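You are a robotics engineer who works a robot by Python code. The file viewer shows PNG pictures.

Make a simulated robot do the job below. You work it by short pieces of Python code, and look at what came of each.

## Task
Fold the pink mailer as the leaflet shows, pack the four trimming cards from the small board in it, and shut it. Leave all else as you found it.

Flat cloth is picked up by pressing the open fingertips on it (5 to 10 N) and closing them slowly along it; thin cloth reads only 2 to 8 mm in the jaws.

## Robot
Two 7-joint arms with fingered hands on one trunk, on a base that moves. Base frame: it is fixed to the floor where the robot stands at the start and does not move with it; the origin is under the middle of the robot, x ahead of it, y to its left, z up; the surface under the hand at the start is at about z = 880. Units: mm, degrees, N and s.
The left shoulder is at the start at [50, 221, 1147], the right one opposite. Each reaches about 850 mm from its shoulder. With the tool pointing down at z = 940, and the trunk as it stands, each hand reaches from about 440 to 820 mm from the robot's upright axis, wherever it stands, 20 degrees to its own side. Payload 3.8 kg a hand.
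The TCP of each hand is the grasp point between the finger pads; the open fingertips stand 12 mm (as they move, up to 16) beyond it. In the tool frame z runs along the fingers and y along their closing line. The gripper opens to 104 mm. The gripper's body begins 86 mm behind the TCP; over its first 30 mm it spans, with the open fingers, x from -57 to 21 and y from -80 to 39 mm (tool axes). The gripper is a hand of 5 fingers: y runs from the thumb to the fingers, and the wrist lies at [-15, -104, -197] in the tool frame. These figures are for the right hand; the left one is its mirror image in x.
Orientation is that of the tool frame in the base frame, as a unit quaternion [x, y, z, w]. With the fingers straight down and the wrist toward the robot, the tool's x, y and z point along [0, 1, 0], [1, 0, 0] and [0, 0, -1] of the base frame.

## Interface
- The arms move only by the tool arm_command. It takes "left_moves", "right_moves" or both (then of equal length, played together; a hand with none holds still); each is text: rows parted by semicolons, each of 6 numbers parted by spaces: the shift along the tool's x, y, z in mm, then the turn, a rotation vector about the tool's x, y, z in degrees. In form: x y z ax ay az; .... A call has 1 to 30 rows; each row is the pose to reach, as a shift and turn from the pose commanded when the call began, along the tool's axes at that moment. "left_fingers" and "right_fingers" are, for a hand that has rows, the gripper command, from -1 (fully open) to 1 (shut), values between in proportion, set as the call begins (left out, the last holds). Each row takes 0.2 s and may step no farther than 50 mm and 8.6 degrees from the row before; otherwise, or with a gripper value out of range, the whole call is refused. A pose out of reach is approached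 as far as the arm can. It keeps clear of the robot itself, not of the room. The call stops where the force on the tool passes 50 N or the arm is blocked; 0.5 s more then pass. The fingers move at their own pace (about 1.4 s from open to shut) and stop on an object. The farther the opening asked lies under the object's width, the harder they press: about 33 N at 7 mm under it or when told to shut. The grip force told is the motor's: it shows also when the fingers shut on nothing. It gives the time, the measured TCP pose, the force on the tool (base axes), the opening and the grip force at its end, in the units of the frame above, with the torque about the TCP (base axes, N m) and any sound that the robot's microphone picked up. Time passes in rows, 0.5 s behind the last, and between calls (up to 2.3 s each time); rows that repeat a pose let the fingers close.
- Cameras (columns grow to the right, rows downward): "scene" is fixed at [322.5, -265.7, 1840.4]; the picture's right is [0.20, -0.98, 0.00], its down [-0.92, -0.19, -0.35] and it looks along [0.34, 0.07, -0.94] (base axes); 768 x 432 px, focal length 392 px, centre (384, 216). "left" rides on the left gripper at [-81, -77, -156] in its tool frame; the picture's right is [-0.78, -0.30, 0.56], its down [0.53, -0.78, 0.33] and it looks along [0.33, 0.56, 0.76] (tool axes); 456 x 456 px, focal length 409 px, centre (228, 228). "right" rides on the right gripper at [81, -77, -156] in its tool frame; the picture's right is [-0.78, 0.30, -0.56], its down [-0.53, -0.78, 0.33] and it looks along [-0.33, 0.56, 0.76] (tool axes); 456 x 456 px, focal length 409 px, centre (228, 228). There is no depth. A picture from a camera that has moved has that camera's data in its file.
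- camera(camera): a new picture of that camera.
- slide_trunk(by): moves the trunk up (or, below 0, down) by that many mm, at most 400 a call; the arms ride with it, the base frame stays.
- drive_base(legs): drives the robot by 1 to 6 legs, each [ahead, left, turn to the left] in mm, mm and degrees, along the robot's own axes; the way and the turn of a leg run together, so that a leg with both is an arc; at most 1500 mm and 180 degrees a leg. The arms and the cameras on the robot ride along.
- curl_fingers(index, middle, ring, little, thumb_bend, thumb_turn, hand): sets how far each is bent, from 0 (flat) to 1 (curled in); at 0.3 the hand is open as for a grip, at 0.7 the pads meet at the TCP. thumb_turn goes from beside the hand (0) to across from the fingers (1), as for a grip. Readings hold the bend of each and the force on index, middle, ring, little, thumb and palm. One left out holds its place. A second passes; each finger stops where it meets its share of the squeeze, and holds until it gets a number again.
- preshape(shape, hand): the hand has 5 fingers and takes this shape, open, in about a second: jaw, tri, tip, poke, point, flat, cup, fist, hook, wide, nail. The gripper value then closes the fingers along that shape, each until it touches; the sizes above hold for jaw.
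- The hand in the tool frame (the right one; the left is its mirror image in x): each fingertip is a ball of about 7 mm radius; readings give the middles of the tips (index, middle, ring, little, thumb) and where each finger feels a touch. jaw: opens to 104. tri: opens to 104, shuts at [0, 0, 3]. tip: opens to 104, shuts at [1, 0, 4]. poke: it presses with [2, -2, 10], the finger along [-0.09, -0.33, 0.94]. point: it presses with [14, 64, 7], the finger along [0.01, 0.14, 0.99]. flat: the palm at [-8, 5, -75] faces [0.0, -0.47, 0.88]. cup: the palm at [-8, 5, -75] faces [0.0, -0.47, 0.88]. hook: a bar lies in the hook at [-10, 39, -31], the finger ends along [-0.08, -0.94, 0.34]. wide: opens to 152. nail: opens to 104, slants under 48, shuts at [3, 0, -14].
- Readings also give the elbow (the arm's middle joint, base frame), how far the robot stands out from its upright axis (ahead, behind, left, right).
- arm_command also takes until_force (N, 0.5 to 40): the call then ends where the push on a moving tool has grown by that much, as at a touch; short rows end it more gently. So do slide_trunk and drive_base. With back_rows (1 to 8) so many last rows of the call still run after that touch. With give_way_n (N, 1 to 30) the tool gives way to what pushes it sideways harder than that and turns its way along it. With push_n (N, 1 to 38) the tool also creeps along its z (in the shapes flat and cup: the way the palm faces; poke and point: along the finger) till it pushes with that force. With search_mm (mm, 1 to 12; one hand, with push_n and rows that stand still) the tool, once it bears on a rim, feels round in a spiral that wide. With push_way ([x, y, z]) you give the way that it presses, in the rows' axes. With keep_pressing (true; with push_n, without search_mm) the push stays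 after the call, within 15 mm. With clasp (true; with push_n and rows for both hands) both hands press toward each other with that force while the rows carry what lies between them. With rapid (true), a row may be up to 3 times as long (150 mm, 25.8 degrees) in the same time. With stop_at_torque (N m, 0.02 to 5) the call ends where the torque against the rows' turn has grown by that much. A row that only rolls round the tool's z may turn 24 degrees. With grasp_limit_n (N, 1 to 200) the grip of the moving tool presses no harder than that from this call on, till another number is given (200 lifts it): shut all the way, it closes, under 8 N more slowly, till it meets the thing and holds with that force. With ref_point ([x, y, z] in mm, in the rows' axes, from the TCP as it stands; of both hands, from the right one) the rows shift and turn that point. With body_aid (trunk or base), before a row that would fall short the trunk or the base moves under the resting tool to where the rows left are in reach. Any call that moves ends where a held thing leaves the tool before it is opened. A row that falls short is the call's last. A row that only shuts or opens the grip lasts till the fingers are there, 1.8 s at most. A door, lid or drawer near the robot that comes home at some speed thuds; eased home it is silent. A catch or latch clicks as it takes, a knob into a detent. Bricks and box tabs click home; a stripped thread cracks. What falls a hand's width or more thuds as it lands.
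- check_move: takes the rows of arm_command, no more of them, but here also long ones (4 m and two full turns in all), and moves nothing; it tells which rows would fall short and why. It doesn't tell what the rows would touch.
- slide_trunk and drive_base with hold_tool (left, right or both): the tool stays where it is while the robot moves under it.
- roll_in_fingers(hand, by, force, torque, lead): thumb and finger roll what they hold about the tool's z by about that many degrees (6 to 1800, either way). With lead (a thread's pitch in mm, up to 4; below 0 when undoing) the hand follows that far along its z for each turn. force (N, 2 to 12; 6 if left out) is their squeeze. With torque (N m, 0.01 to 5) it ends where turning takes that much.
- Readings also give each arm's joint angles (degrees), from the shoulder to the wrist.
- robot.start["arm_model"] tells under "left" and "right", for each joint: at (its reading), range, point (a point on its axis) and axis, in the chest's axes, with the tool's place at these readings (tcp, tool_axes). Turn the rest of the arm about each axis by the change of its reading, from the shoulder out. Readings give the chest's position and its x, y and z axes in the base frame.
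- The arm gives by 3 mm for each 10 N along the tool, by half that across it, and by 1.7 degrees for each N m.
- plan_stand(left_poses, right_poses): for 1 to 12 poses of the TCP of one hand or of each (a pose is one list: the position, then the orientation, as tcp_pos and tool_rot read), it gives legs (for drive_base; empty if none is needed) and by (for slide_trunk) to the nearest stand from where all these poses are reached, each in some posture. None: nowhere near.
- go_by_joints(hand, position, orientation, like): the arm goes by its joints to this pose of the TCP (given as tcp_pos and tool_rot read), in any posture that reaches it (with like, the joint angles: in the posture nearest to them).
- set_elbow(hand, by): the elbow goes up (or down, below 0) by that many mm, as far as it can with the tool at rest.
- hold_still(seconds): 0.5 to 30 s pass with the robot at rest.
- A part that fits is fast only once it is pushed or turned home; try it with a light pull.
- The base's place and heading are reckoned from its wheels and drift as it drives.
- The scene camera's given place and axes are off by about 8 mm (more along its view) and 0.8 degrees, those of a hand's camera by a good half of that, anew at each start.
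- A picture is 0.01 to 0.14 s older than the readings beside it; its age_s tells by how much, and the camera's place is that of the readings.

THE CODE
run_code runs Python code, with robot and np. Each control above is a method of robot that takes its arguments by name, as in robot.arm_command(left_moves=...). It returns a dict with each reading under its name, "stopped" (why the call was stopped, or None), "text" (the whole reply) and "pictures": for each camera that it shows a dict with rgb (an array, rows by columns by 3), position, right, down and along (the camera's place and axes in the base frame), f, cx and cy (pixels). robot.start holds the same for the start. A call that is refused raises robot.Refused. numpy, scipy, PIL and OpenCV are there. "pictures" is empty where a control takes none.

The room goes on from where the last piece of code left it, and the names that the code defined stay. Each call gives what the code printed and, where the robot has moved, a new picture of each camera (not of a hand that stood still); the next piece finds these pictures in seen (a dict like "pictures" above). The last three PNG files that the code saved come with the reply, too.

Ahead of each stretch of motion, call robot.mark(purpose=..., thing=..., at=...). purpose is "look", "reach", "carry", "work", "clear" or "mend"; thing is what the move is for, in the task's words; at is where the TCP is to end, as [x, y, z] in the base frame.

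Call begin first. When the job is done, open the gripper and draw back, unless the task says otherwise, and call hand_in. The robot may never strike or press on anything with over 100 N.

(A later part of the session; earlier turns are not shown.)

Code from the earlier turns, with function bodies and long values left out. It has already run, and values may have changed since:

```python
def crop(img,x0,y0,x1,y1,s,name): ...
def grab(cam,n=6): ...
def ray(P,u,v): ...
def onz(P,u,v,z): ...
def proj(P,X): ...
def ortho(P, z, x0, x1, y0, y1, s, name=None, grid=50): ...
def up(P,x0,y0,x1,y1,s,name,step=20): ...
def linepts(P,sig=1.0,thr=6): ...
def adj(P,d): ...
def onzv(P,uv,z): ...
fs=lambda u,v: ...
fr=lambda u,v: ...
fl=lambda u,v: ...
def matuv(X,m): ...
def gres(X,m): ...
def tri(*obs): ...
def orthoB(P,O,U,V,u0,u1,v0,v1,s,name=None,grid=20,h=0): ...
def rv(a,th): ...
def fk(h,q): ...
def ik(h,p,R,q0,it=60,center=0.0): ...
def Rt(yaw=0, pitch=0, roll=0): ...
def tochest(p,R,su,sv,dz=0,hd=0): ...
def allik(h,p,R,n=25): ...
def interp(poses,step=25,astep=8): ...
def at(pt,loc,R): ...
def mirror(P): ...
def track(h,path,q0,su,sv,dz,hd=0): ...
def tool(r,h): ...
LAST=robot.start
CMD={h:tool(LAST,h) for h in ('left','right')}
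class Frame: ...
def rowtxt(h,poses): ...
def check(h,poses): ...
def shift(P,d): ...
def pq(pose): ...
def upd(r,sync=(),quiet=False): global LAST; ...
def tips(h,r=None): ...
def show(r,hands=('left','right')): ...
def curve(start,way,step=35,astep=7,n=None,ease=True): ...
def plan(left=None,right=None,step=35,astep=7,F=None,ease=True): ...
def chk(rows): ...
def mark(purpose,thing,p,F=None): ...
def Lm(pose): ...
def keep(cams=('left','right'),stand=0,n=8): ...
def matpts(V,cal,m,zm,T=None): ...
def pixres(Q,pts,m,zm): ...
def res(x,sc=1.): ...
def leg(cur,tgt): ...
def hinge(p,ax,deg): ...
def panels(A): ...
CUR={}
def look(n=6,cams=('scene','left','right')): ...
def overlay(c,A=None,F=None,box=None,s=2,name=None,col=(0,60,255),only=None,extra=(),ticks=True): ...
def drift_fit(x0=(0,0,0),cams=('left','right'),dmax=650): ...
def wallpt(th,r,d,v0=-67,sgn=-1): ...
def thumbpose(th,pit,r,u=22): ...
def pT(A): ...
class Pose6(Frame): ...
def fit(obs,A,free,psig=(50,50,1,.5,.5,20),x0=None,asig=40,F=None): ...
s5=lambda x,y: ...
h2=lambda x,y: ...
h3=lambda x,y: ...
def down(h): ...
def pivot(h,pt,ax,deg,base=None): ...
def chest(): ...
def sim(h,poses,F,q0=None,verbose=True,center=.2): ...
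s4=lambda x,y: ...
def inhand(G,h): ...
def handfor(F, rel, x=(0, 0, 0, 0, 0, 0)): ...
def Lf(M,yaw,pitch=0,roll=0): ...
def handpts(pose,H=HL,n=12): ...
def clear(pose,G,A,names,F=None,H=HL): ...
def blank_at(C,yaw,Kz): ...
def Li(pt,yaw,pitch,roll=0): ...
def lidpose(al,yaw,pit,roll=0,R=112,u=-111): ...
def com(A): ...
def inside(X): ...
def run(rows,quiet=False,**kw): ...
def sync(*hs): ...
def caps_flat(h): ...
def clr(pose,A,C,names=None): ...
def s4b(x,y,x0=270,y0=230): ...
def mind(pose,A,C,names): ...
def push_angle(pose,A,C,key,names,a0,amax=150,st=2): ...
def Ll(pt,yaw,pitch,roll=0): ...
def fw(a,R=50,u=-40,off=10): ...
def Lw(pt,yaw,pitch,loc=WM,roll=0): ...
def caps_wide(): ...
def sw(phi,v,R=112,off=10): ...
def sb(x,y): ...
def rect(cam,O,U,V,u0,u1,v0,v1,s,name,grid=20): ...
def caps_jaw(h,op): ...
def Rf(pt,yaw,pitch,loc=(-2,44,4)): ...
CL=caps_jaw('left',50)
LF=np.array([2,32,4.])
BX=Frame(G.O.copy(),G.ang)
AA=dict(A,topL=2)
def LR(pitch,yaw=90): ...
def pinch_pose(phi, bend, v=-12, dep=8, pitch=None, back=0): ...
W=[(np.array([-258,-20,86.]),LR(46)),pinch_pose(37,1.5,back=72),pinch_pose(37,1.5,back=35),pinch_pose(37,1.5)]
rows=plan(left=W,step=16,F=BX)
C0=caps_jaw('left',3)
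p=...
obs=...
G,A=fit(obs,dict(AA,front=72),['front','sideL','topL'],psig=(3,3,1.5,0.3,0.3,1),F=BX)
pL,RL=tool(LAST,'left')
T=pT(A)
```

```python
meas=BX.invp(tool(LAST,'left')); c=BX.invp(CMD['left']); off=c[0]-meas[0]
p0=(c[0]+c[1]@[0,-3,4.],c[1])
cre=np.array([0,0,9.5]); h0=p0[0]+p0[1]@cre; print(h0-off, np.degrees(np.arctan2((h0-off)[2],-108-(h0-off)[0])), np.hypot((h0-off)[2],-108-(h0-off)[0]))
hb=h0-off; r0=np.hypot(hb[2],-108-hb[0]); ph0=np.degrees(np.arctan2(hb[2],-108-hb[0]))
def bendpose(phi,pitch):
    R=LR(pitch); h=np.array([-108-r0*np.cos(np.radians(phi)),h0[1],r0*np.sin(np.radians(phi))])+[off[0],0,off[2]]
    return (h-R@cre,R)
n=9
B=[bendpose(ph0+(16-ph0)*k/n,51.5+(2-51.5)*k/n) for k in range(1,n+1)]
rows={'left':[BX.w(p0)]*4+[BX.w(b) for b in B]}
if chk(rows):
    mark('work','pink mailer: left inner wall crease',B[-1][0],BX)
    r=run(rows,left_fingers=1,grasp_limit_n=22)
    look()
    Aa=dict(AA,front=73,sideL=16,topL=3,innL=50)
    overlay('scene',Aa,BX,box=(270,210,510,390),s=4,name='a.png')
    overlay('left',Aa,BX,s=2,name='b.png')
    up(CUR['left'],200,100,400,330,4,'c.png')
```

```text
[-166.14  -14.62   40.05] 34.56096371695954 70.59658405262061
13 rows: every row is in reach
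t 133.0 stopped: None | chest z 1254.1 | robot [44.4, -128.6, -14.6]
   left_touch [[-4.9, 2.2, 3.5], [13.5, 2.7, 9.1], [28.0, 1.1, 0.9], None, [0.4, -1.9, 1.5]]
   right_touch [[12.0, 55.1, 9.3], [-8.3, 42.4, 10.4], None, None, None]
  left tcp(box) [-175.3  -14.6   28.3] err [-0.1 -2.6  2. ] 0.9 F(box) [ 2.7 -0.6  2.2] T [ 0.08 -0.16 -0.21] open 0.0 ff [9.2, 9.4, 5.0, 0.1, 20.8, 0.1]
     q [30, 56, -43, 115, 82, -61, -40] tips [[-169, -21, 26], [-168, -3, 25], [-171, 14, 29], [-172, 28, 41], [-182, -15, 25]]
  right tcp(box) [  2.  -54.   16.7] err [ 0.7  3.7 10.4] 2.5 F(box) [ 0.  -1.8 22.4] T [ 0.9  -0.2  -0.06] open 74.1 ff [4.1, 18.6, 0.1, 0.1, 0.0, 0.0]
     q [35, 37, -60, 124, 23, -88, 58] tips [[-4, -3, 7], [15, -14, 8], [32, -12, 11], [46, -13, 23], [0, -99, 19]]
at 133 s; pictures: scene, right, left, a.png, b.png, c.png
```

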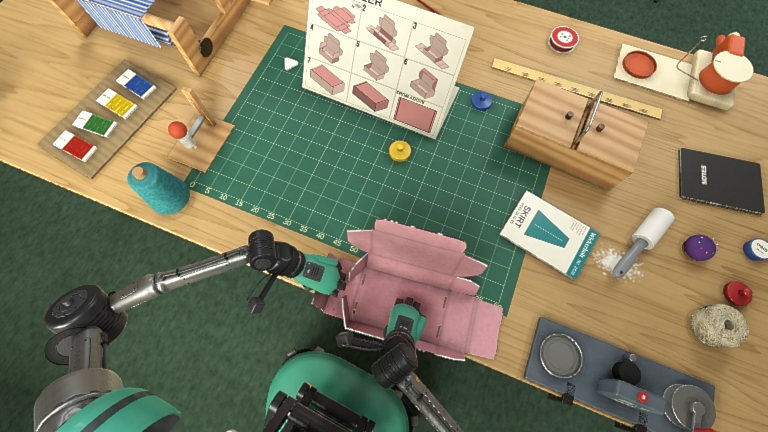

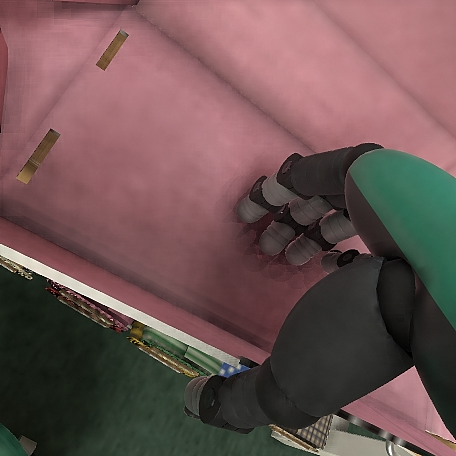

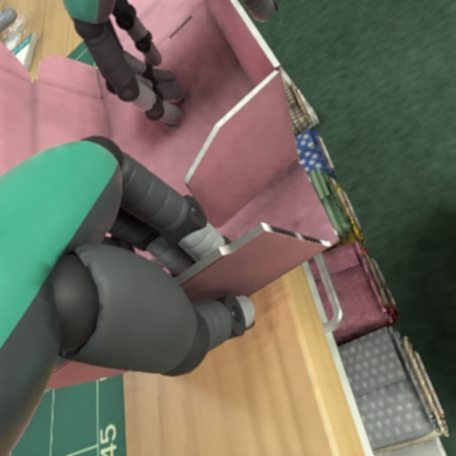

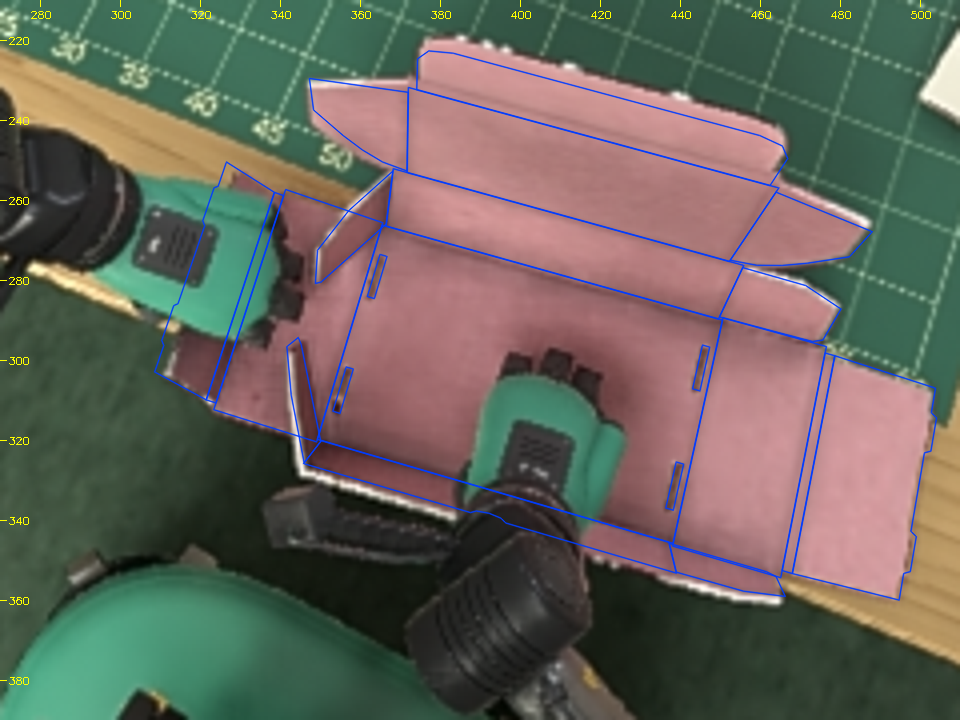

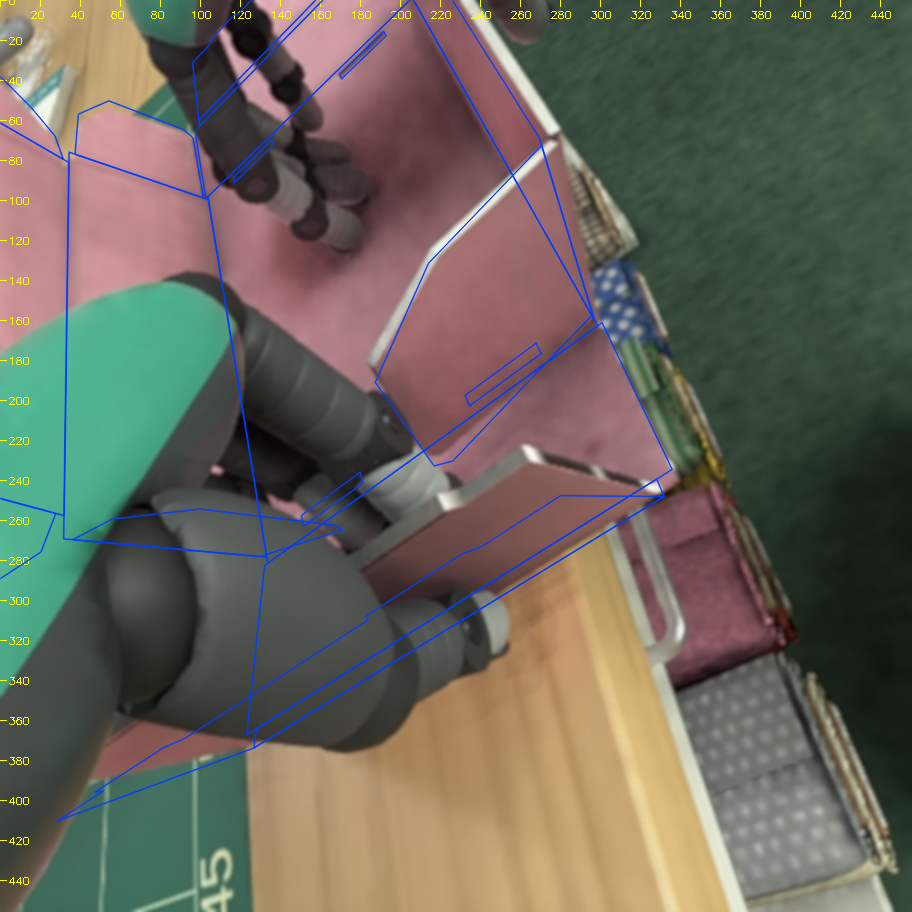

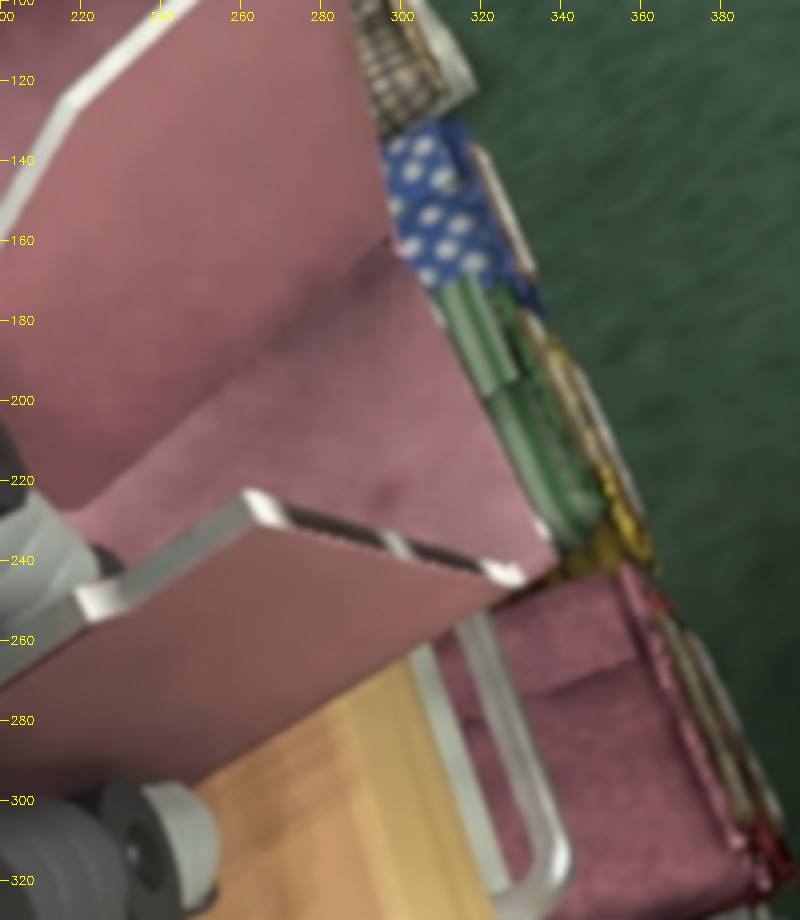

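```python
obs=[('left',(261.5,222),'innL',(-240,-62)),('left',(219,247),'innL',(-243.5,-45)),('left',(337.5,237),'sideL',(-172,-68.5)),('left',(299,160),'sideL',(-108,-68.5)),('left',(300,233),'innL',(-240,-62),(-178,-64.5)),('left',(322,240.5),'innL',(-240,-62),(-178,-64.5)),
('left',h2(428,243),'efL',(-143,-126.5)),('left',h2(368,360),'efL',(-168,-112)),('left',h2(362,55),'floor',(101.7,-35)),
('scene',sb(374,277),'floor',(-101.7,35)),('scene',sb(341,391),'floor',(-101.7,-35)),('scene',sb(172,374),'innL',(-240,-62)),('scene',sb(236,170),'innL',(-240,62)),('right',(125,30),'floor',(-101.7,47)),('right',(55,130),'floor',(-101.7,-23))]
for tp,inn in [(5,55),(55,5)]:
    G,A=fit(obs,dict(AA,front=71,sideL=14,topL=tp,innL=inn),['sideL','topL','innL','efL','front'],psig=(3,3,1.5,0.5,0.5,1),F=BX)
up(CUR['left'],290,215,350,265,16,'c.png',step=10)
overlay('left',A,G,box=(200,150,360,310),s=6,name='b.png')
```

```text
pose [0.2 0.8 2.9 0.9 0.8 0. ] {'sideL': '10.9±1.0', 'topL': '51.5±10.7', 'innL': '12.1±11.2', 'efL': '62.3±1.2', 'front': '70.6±0.6'} res [ 3.1 -1.5 -2.5  0.8 -0.1  0.9 -1.4 -0.8 -0.1 -0.7 -0.2 -1.  -0.   0.7 -1.3  0.4  2.1 -1.4  1.7 -2.2 -2.7  1.4  1.7 -3.7 -1.9  1.9 -3.3  3.9]
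pose [ 0.1  0.8  2.9  0.9  0.8 -0. ] {'sideL': '10.7±1.1', 'topL': '59.5±10.2', 'innL': '3.7±10.6', 'efL': '62.2±1.2', 'front': '70.5±0.6'} res [ 2.8 -1.4 -2.6  1.  -0.1  1.3 -1.5 -0.7  0.1 -0.2 -0.1 -0.9 -0.1  0.7 -1.3  0.3  2.1 -1.5  1.7 -2.3 -2.5  1.3  1.9 -3.8 -1.8  1.8 -3.2  3.8]
at 133 s; pictures: c.png, b.png
```

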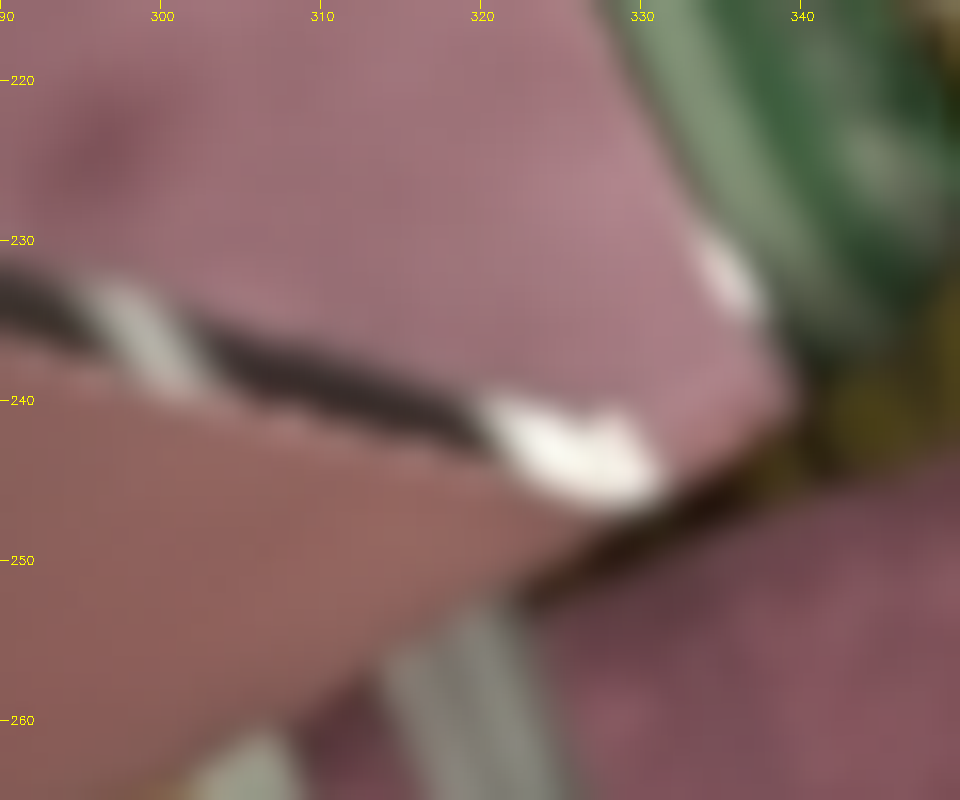

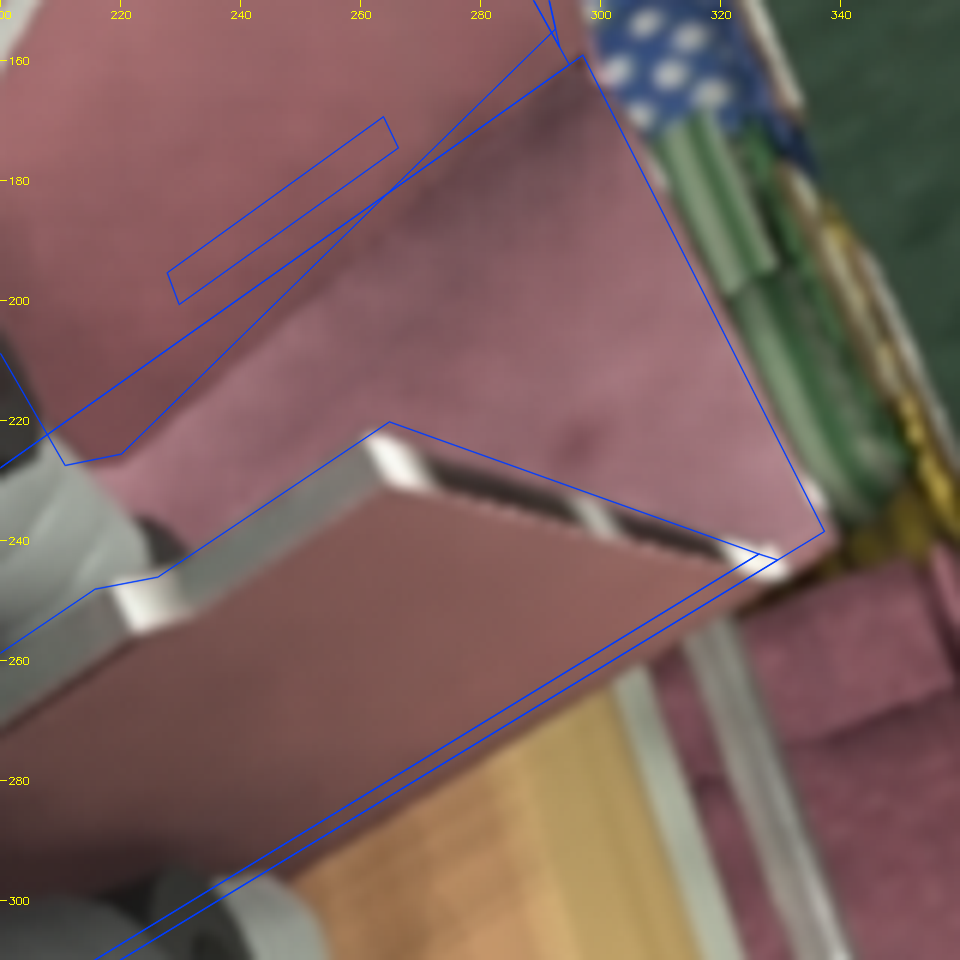

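```python
B=[bendpose(ph,pit) for ph,pit in [(16.5,-4),(17,-10),(17.5,-16),(18,-21),(18,-24)]]
for b in B[-2:]: print(clr((b[0]-off,b[1]),dict(AA,front=71,sideL=13,topL=42,innL=42),C0,['efL','ebL','sideL','innL','wingL']))
rows={'left':[BX.w(b) for b in B]}
if chk(rows):
    mark('work','pink mailer: left inner wall crease',B[-1][0],BX)
    r=run(rows)
    look()
    Aa=dict(AA,front=71,sideL=13,topL=44,innL=44)
    overlay('scene',Aa,BX,box=(270,210,510,390),s=4,name='a.png')
    overlay('left',Aa,BX,s=2,name='b.png')
    up(CUR['left'],240,190,380,330,6,'c.png')
```

```text
{'i': '-8 efL@1.5', 'm': '1 innL@0.0', 'r': '-2 ebL@1.4', 'l': '-8 ebL@1.4', 't': '-2 innL@0.0', 'e': '3 innL@0.0', 'p': '28 innL@1.0'}
{'i': '-8 efL@1.5', 'm': '1 innL@0.0', 'r': '-3 ebL@1.4', 'l': '-8 ebL@1.2', 't': '-2 innL@0.0', 'e': '2 innL@0.0', 'p': '30 innL@1.0'}
5 rows: every row is in reach
t 134.6 stopped: None | chest z 1255.0 | robot [44.3, -128.6, -14.6]
   left_touch [[-7.0, 1.8, 4.8], [9.9, 4.8, 9.3], [27.8, 0.7, 1.8], [48.3, 23.5, -41.7], [-1.0, -2.3, 2.4]]
   right_touch [[9.1, 44.6, 10.9], [-9.1, 41.5, 11.6], None, None, None]
  left tcp(box) [-168.3  -13.1   32.4] err [ 2.  -1.1  4.6] 1.4 F(box) [ 3.4 -0.7  5.4] T [ 0.16 -0.43 -0.23] open 0.0 ff [12.9, 8.0, 9.8, 3.2, 20.6, 0.1]
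     q [46, 42, -56, 112, 63, -87, -22] tips [[-164, -20, 26], [-163, -3, 26], [-164, 15, 30], [-161, 30, 44], [-176, -13, 33]]
  right tcp(box) [  1.4 -54.9  18.3] err [ 0.1  2.9 12. ] 2.6 F(box) [ 1.7 -3.8 24. ] T [ 0.92 -0.2  -0.1 ] open 72.8 ff [3.1, 21.2, 0.0, 0.0, 0.2, 0.1]
     q [35, 37, -60, 124, 23, -88, 58] tips [[-3, -15, 10], [15, -14, 9], [32, -13, 13], [46, -14, 25], [-1, -100, 21]]
at 135 s; pictures: scene, left, a.png, b.png, c.png
```

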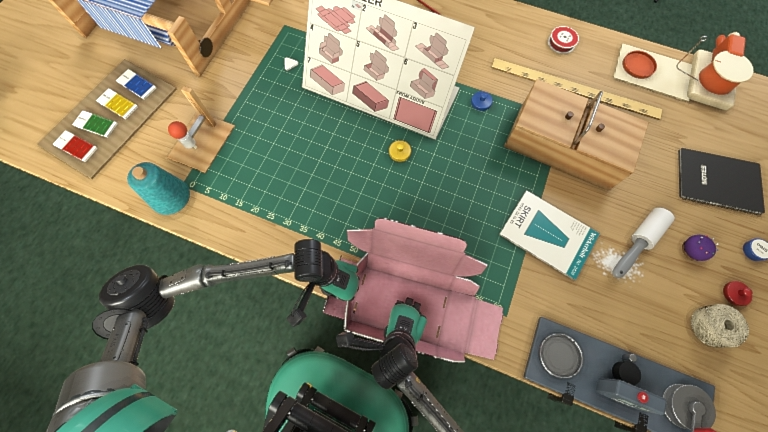

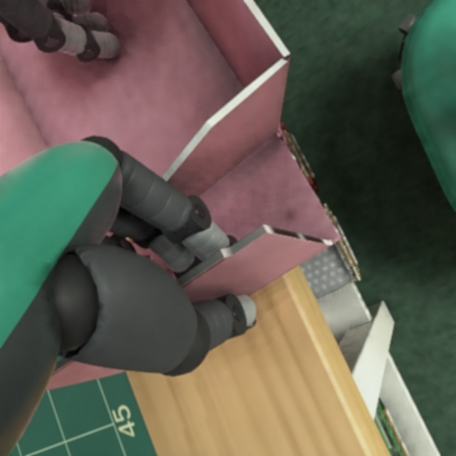

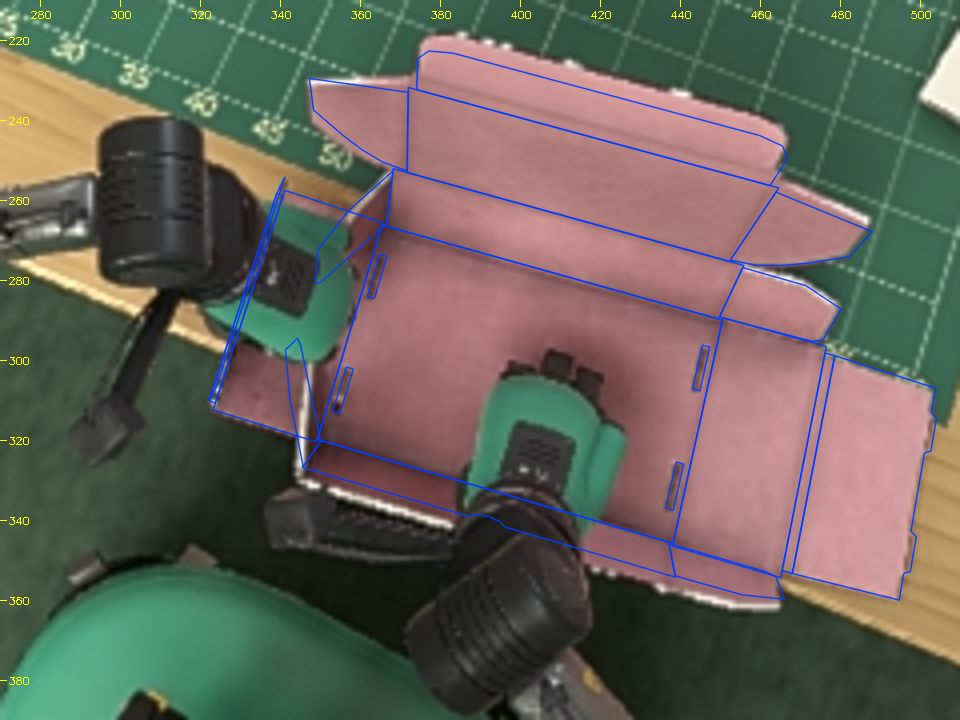

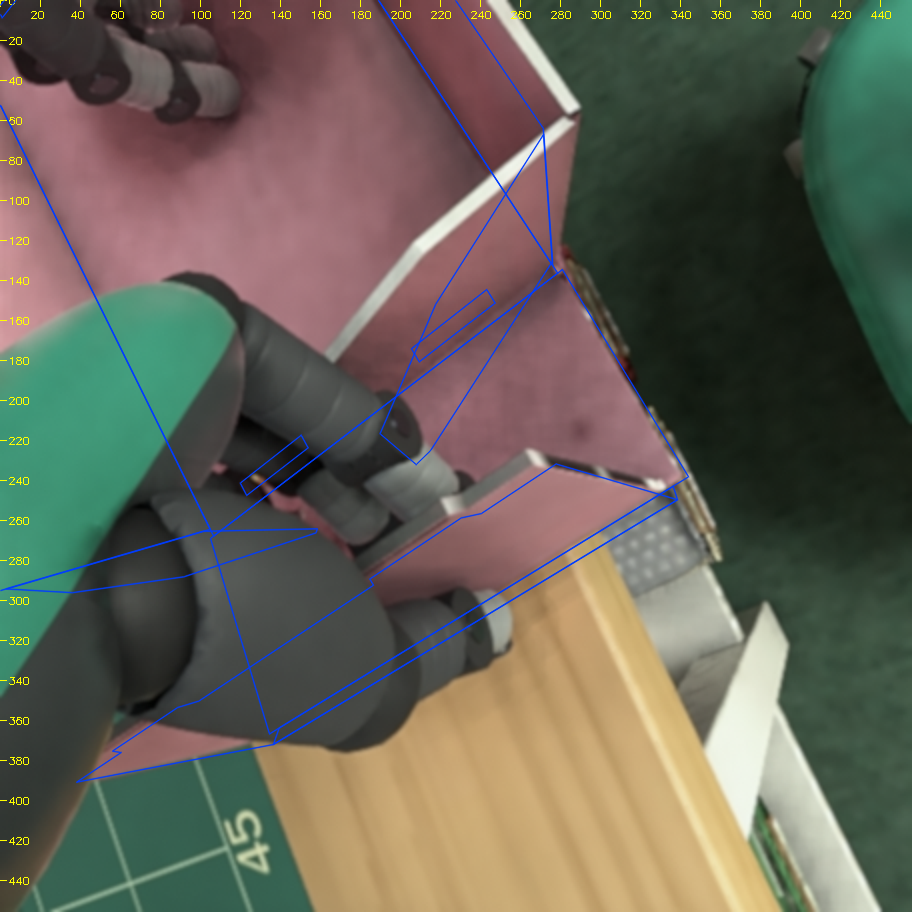

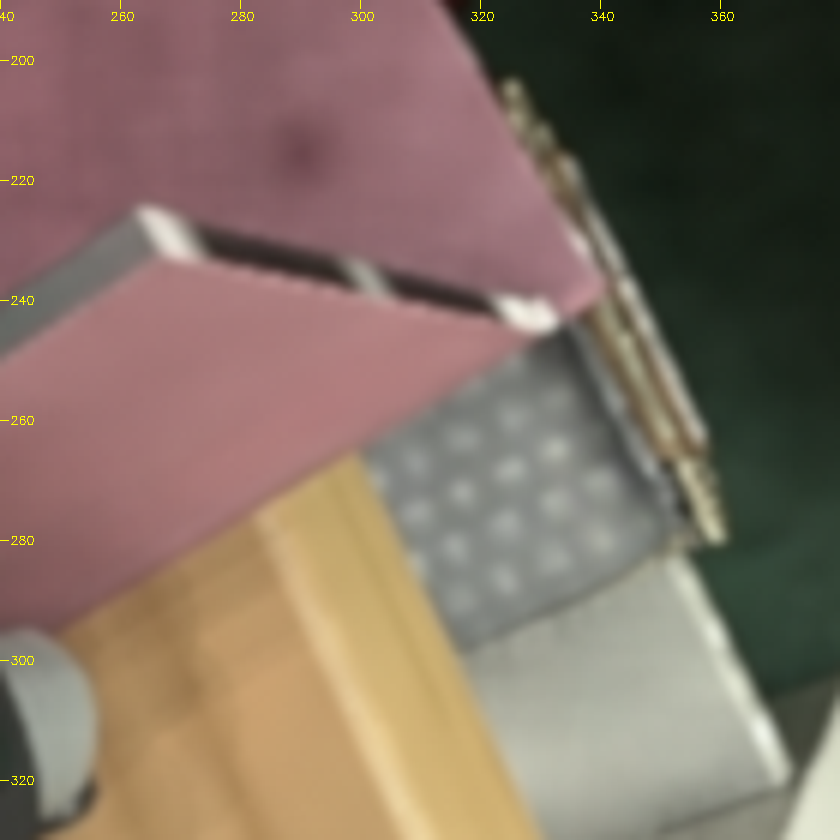

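```python
B=[bendpose(ph,pit) for ph,pit in [(19,-16),(20.5,-8),(22,0),(23.5,8),(25,15)]]
rows={'left':[BX.w(b) for b in B]}
mark('clear','pink mailer: left inner wall',B[-1][0],BX)
r=run(rows,quiet=True)
print(r['stopped'],r['left_wrist_force'],r['left_wrist_torque'])
c=BX.invp(CMD['left']); d=np.array([-np.cos(np.radians(67)),0,np.sin(np.radians(67))])
W=[(c[0]+d*6,LR(18)),(c[0]+d*40,LR(26)),(c[0]+d*74+[-4,-4,0],LR(32)),(np.array([-248,-20,92.]),LR(38))]
rows=plan(left=W,step=16,F=BX); rows['left']=[CMD['left']]+rows['left']
A2=dict(AA,front=68,sideL=21,topL=46,innL=0)
for p in rows['left']:
    p=BX.invp(p); print(p[0].round(),clr(p,A2,caps_jaw('left',44),['efL','ebL','sideL','innL','wingL']))
r=run(rows,left_fingers=1-2*50/152,grasp_limit_n=200)
look()
overlay('scene',A2,BX,box=(270,210,510,390),s=4,name='a.png')
overlay('left',A2,BX,s=2,name='b.png')
```

```text
None [1.6, -0.5, -0.1] [-0.04, -0.06, -0.13]
[-173.  -12.   36.] {'i': '1 efL@0.6', 'm': '16 efL@0.1', 'r': '4 ebL@0.6', 'l': '0 ebL@0.5', 't': '19 innL@0.0', 'e': '10 innL@0.0', 'p': '22 innL@1.0'}
[-176.  -12.   42.] {'i': '6 efL@0.8', 'm': '20 efL@0.1', 'r': '8 ebL@0.8', 'l': '8 ebL@0.2', 't': '19 innL@0.0', 'e': '17 innL@0.0', 'p': '27 innL@1.0'}
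[-182.  -12.   57.] {'i': '15 efL@0.4', 'm': '22 innL@0.0', 'r': '17 ebL@0.1', 'l': '23 ebL@0.0', 't': '19 innL@0.0', 'e': '28 innL@0.0', 'p': '41 innL@1.0'}
[-188.  -12.   71.] {'i': '22 innL@0.0', 'm': '22 innL@0.0', 'r': '23 innL@0.0', 'l': '23 innL@0.0', 't': '19 innL@0.0', 'e': '41 innL@0.0', 'p': '57 innL@1.0'}
[-194.  -13.   85.] {'i': '23 innL@0.0', 'm': '23 innL@0.0', 'r': '23 innL@0.0', 'l': '25 innL@0.0', 't': '18 innL@0.0', 'e': '53 innL@0.0', 'p': '72 innL@1.0'}
[-200.  -15.   99.] {'i': '25 innL@0.0', 'm': '26 innL@0.0', 'r': '28 innL@0.0', 'l': '34 innL@0.0', 't': '19 innL@0.0', 'e': '65 innL@0.0', 'p': '87 innL@1.0'}
[-212.  -17.  104.] {'i': '23 innL@0.0', 'm': '25 innL@0.0', 'r': '29 innL@0.0', 'l': '37 innL@0.0', 't': '31 innL@0.0', 'e': '78 innL@0.0', 'p': '98 innL@1.0'}
[-227.  -18.  102.] {'i': '21 innL@0.0', 'm': '24 innL@0.0', 'r': '28 innL@0.0', 'l': '38 innL@0.0', 't': '45 innL@0.0', 'e': '90 innL@0.0', 'p': '105 innL@0.0'}
[-242.  -20.   96.] {'i': '22 innL@0.0', 'm': '25 innL@0.0', 'r': '29 innL@0.0', 'l': '40 innL@0.0', 't': '59 innL@0.0', 'e': '100 innL@0.0', 'p': '111 innL@0.0'}
[-248.  -20.   92.] {'i': '24 innL@0.0', 'm': '27 innL@0.0', 'r': '31 innL@0.0', 'l': '41 innL@0.0', 't': '65 innL@0.0', 'e': '105 innL@0.0', 'p': '114 innL@0.0'}
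t 140.2 stopped: None | chest z 1253.9 | robot [44.3, -128.6, -14.6]
   right_touch [[10.1, 46.9, 11.2], [-8.1, 44.3, 12.1], None, None, None]
  left tcp(box) [-250.   -21.8   94.2] err [-2.  -1.8  2.2] 0.3 F(box) [-1.1  0.   0.2] T [-0.01 -0.   -0.01] open 49.1 ff [0.1, 0.0, 0.1, 0.0, 0.1, 0.0]
     q [-10, 67, -5, 110, 140, -57, -91] tips [[-222, -29, 110], [-223, -10, 111], [-223, 5, 114], [-231, 21, 125], [-275, -22, 72]]
  right tcp(box) [  1.2 -55.6  17.6] err [-0.1  2.1 11.3] 2.6 F(box) [ 0.6 -5.1 24.2] T [ 0.92 -0.23 -0.09] open 73.4 ff [2.5, 22.0, 0.2, 0.0, 0.0, 0.0]
     q [35, 37, -60, 124, 23, -88, 58] tips [[-3, -12, 8], [15, -13, 8], [31, -14, 12], [45, -12, 25], [-1, -101, 20]]
at 140 s; pictures: scene, left, a.png, b.png
```

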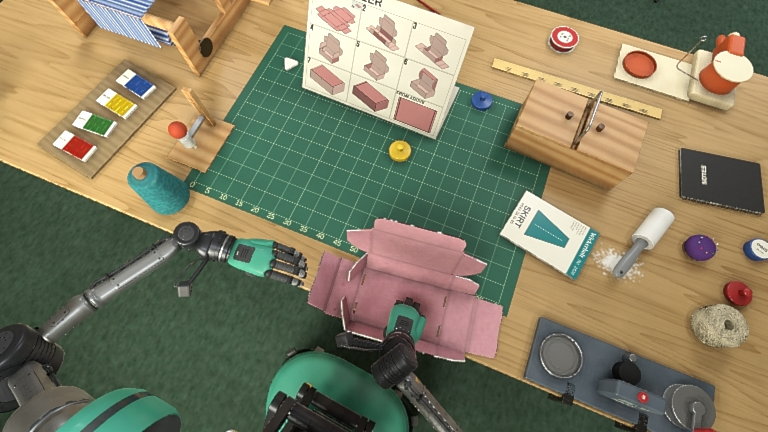

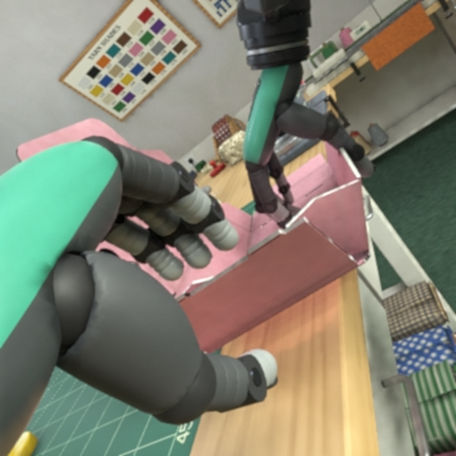

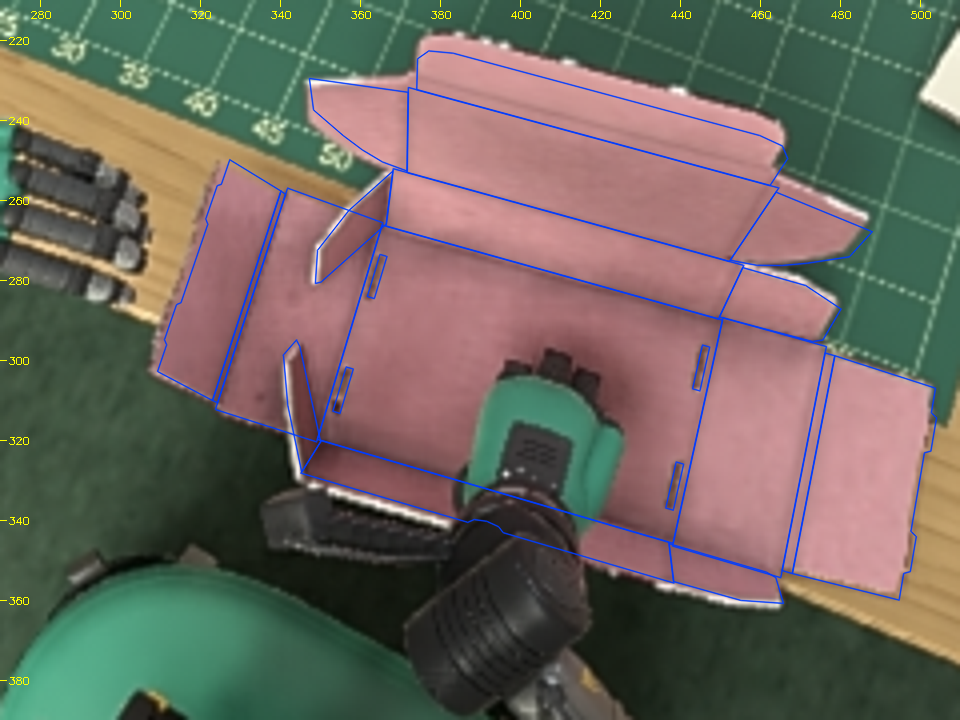

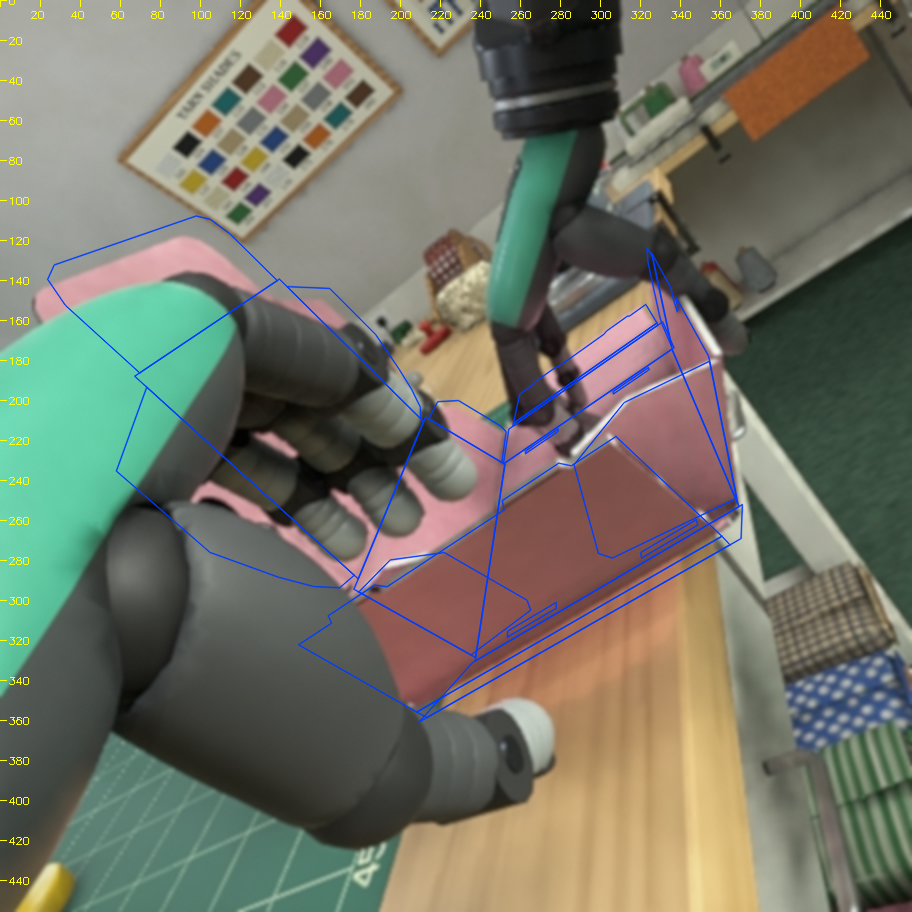

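```python
up(CUR['left'],310,235,385,295,12,'c.png',step=10)
def rollpose(phi,pl,pitch,R=46,v=-24,C=CL,tip=LF):
    a=np.radians(phi); b=np.radians(pl)
    h=np.array([-108-64*np.cos(a),0,64*np.sin(a)]); d=np.array([-np.cos(b),0,np.sin(b)]); n=np.array([-np.sin(b),0,-np.cos(b)])
    Rm=LR(pitch); Aa=dict(AA,sideL=phi,topL=pl-phi,innL=0)
    for o in np.arange(30,7,-1.):
        pt=h+d*R+n*o; p=(pt-Rm@tip,Rm); p[0][1]=v
        if mind(p,Aa,{k:C[k] for k in 'imr'},['innL'])[0]<=0: break
    return p
CFG=[(24,62,40),(40,84,38),(58,108,33),(73,128,26),(83,144,19),(88,158,13),(89,170,9),(89,182,6),(89,196,3),(89,210,0)]
RP=[rollpose(*c) for c in CFG]
for c,p in zip(CFG,RP):
    print(c,p[0].round(),(p[0]+p[1]@LF).round(),clr(p,dict(AA,sideL=c[0],topL=c[1]-c[0],efL=88,ebL=88,back=70 if c[1]<165 else 90,front=68 if c[1]<165 else 90),CL))
sim('left',RP,BX)
rows=plan(left=[(np.array([-252,-24,62.]),LR(40))]+RP,step=16,F=BX); chk(rows)
```

```text
(24, 62, 40) [-236.  -24.   38.] [-209.  -22.   55.] {'i': '-0 innL@1.5', 'm': '0 innL@1.4', 'r': '2 innL@1.2', 'l': '8 innL@1.0', 't': '77 innL@0.0', 'e': '88 innL@0.0', 'p': '76 innL@0.0'}
(40, 84, 38) [-206.  -24.   69.] [-179.  -22.   85.] {'i': '0 innL@1.0', 'm': '0 innL@1.0', 'r': '2 innL@1.0', 'l': '12 innL@0.9', 't': '62 innL@0.0', 'e': '91 innL@0.0', 'p': '81 innL@0.0'}
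(58, 108, 33) [-166.  -24.   87.] [-137.  -22.  101.] {'i': '-0 innL@1.0', 'm': '-0 innL@1.0', 'r': '2 innL@0.0', 'l': '13 innL@0.0', 't': '41 topL@0.0', 'e': '87 innL@0.0', 'p': '84 innL@0.0'}
(73, 128, 26) [-137.  -24.   93.] [-106.  -22.  104.] {'i': '0 innL@0.0', 'm': '0 innL@0.0', 'r': '3 innL@0.0', 'l': '15 innL@0.0', 't': '31 topL@0.0', 'e': '82 innL@0.0', 'p': '70 wingL@1.0'}
(83, 144, 19) [-116.  -24.   92.] [-84. -22.  99.] {'i': '-0 innL@0.0', 'm': '-0 innL@0.0', 'r': '4 innL@0.0', 'l': '17 innL@0.0', 't': '24 topL@0.0', 'e': '77 topL@0.0', 'p': '67 wingL@1.0'}
(88, 158, 13) [-103.  -24.   87.] [-71. -22.  90.] {'i': '0 innL@0.0', 'm': '0 innL@0.0', 'r': '4 innL@0.0', 'l': '17 innL@0.0', 't': '18 sideL@0.0', 'e': '70 topL@0.0', 'p': '67 wingL@1.0'}
(89, 170, 9) [-98. -24.  81.] [-66. -22.  82.] {'i': '-0 innL@0.0', 'm': '-0 innL@0.0', 'r': '4 innL@0.0', 'l': '11 lid@3.0', 't': '12 sideL@0.0', 'e': '48 wingL@1.0', 'p': '5 wingL@1.0'}
(89, 182, 6) [-95. -24.  73.] [-63. -22.  72.] {'i': '0 innL@0.0', 'm': '0 innL@0.0', 'r': '4 innL@0.0', 'l': '13 lid@3.0', 't': '8 sideL@0.0', 'e': '49 wingL@1.0', 'p': '7 wingL@1.0'}
(89, 196, 3) [-94. -24.  63.] [-62. -22.  61.] {'i': '0 innL@0.0', 'm': '0 innL@0.0', 'r': '4 innL@0.0', 'l': '16 lid@3.0', 't': '7 sideL@0.0', 'e': '48 topL@0.0', 'p': '10 lid@1.0'}
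(89, 210, 0) [-96. -24.  54.] [-64. -22.  50.] {'i': '-0 innL@0.0', 'm': '-0 innL@0.0', 'r': '4 innL@0.0', 'l': '17 innL@0.0', 't': '9 sideL@0.0', 'e': '41 topL@0.0', 'p': '12 lid@1.0'}
  e0 m41 [-8, 43, -1, 103, 119, -70, -87] reach 434 elbow [-538. -323.  154.]
  e0 m34 [-6, 39, 1, 110, 110, -70, -76] reach 407 elbow [-521. -318.  141.]
  e0 m29 [0, 39, -6, 115, 100, -67, -64] reach 384 elbow [-515. -295.  140.]
  e0 m26 [9, 41, -15, 118, 91, -64, -53] reach 372 elbow [-513. -262.  149.]
  e0 m26 [17, 42, -24, 118, 83, -65, -43] reach 369 elbow [-506. -231.  159.]
  e0 m26 [25, 41, -32, 118, 78, -67, -36] reach 372 elbow [-497. -207.  167.]
  e0 m27 [29, 41, -37, 117, 75, -68, -32] reach 375 elbow [-492. -192.  174.]
  e0 m28 [33, 41, -41, 116, 73, -69, -29] reach 379 elbow [-489. -182.  180.]
  e0 m29 [36, 41, -45, 115, 71, -69, -27] reach 384 elbow [-486. -173.  186.]
  e0 m30 [39, 41, -49, 114, 70, -70, -26] reach 388 elbow [-484. -166.  193.]
17 rows: every row is in reach
at 140 s; pictures: scene, c.png
```

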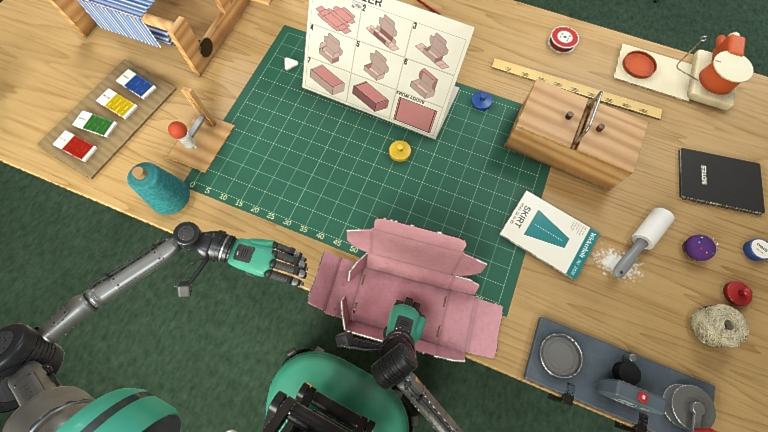

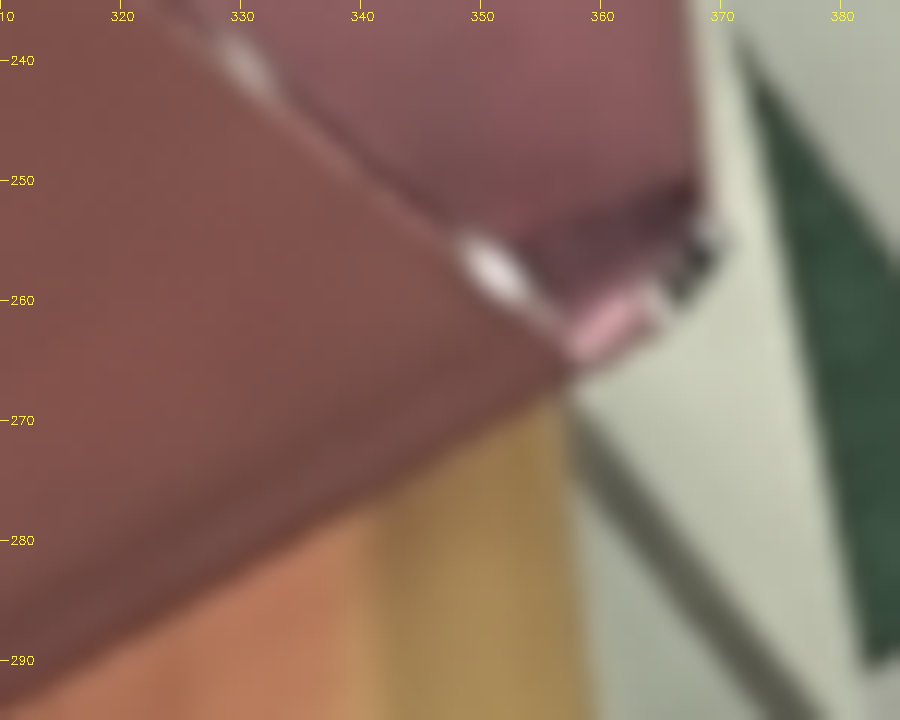

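```python
cmp=np.array([1.,0,-1.5])
RPc=[(p[0]+cmp,p[1]) for p in RP]
rows=plan(left=[(np.array([-254,-24,58.]),LR(40))]+RPc[:6],step=14,F=BX)
mark('work','pink mailer: left inner wall',RPc[5][0],BX)
r=run(rows)
look()
A2=dict(AA,front=66,back=68,sideL=88,topL=68,innL=2,efL=100,ebL=100)
overlay('scene',A2,BX,box=(270,210,510,390),s=4,name='a.png')
overlay('left',A2,BX,s=2,name='b.png')
overlay('right',A2,BX,s=2,name='c.png')
```

```text
t 144.0 stopped: None | chest z 1253.7 | robot [44.3, -128.6, -14.6]
   left_touch [[-8.6, 34.0, 12.2], None, None, None, None]
   right_touch [[9.8, 46.9, 10.8], [-8.5, 43.9, 12.5], None, None, None]
  left tcp(box) [-103.6  -26.7   89.4] err [-1.2 -2.7  3.7] 0.6 F(box) [-0.1  0.5  1.9] T [-0.02 -0.08  0.01] open 50.0 ff [2.7, 0.0, 0.0, 0.0, 0.0, 0.0]
     q [36, 52, -46, 119, 85, -55, -33] tips [[-72, -34, 92], [-71, -15, 93], [-71, 0, 96], [-73, 16, 109], [-135, -27, 79]]
  right tcp(box) [  1.6 -55.4  17.4] err [ 0.3  2.4 11.1] 2.5 F(box) [ 2.2 -4.6 24.3] T [ 0.95 -0.27 -0.12] open 72.5 ff [0.4, 23.9, 0.0, 0.0, 0.0, 0.0]
     q [35, 37, -60, 124, 22, -88, 58] tips [[-2, -13, 8], [15, -13, 8], [32, -14, 12], [46, -12, 25], [-1, -101, 20]]
at 144 s; pictures: scene, left, a.png, b.png, c.png
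```

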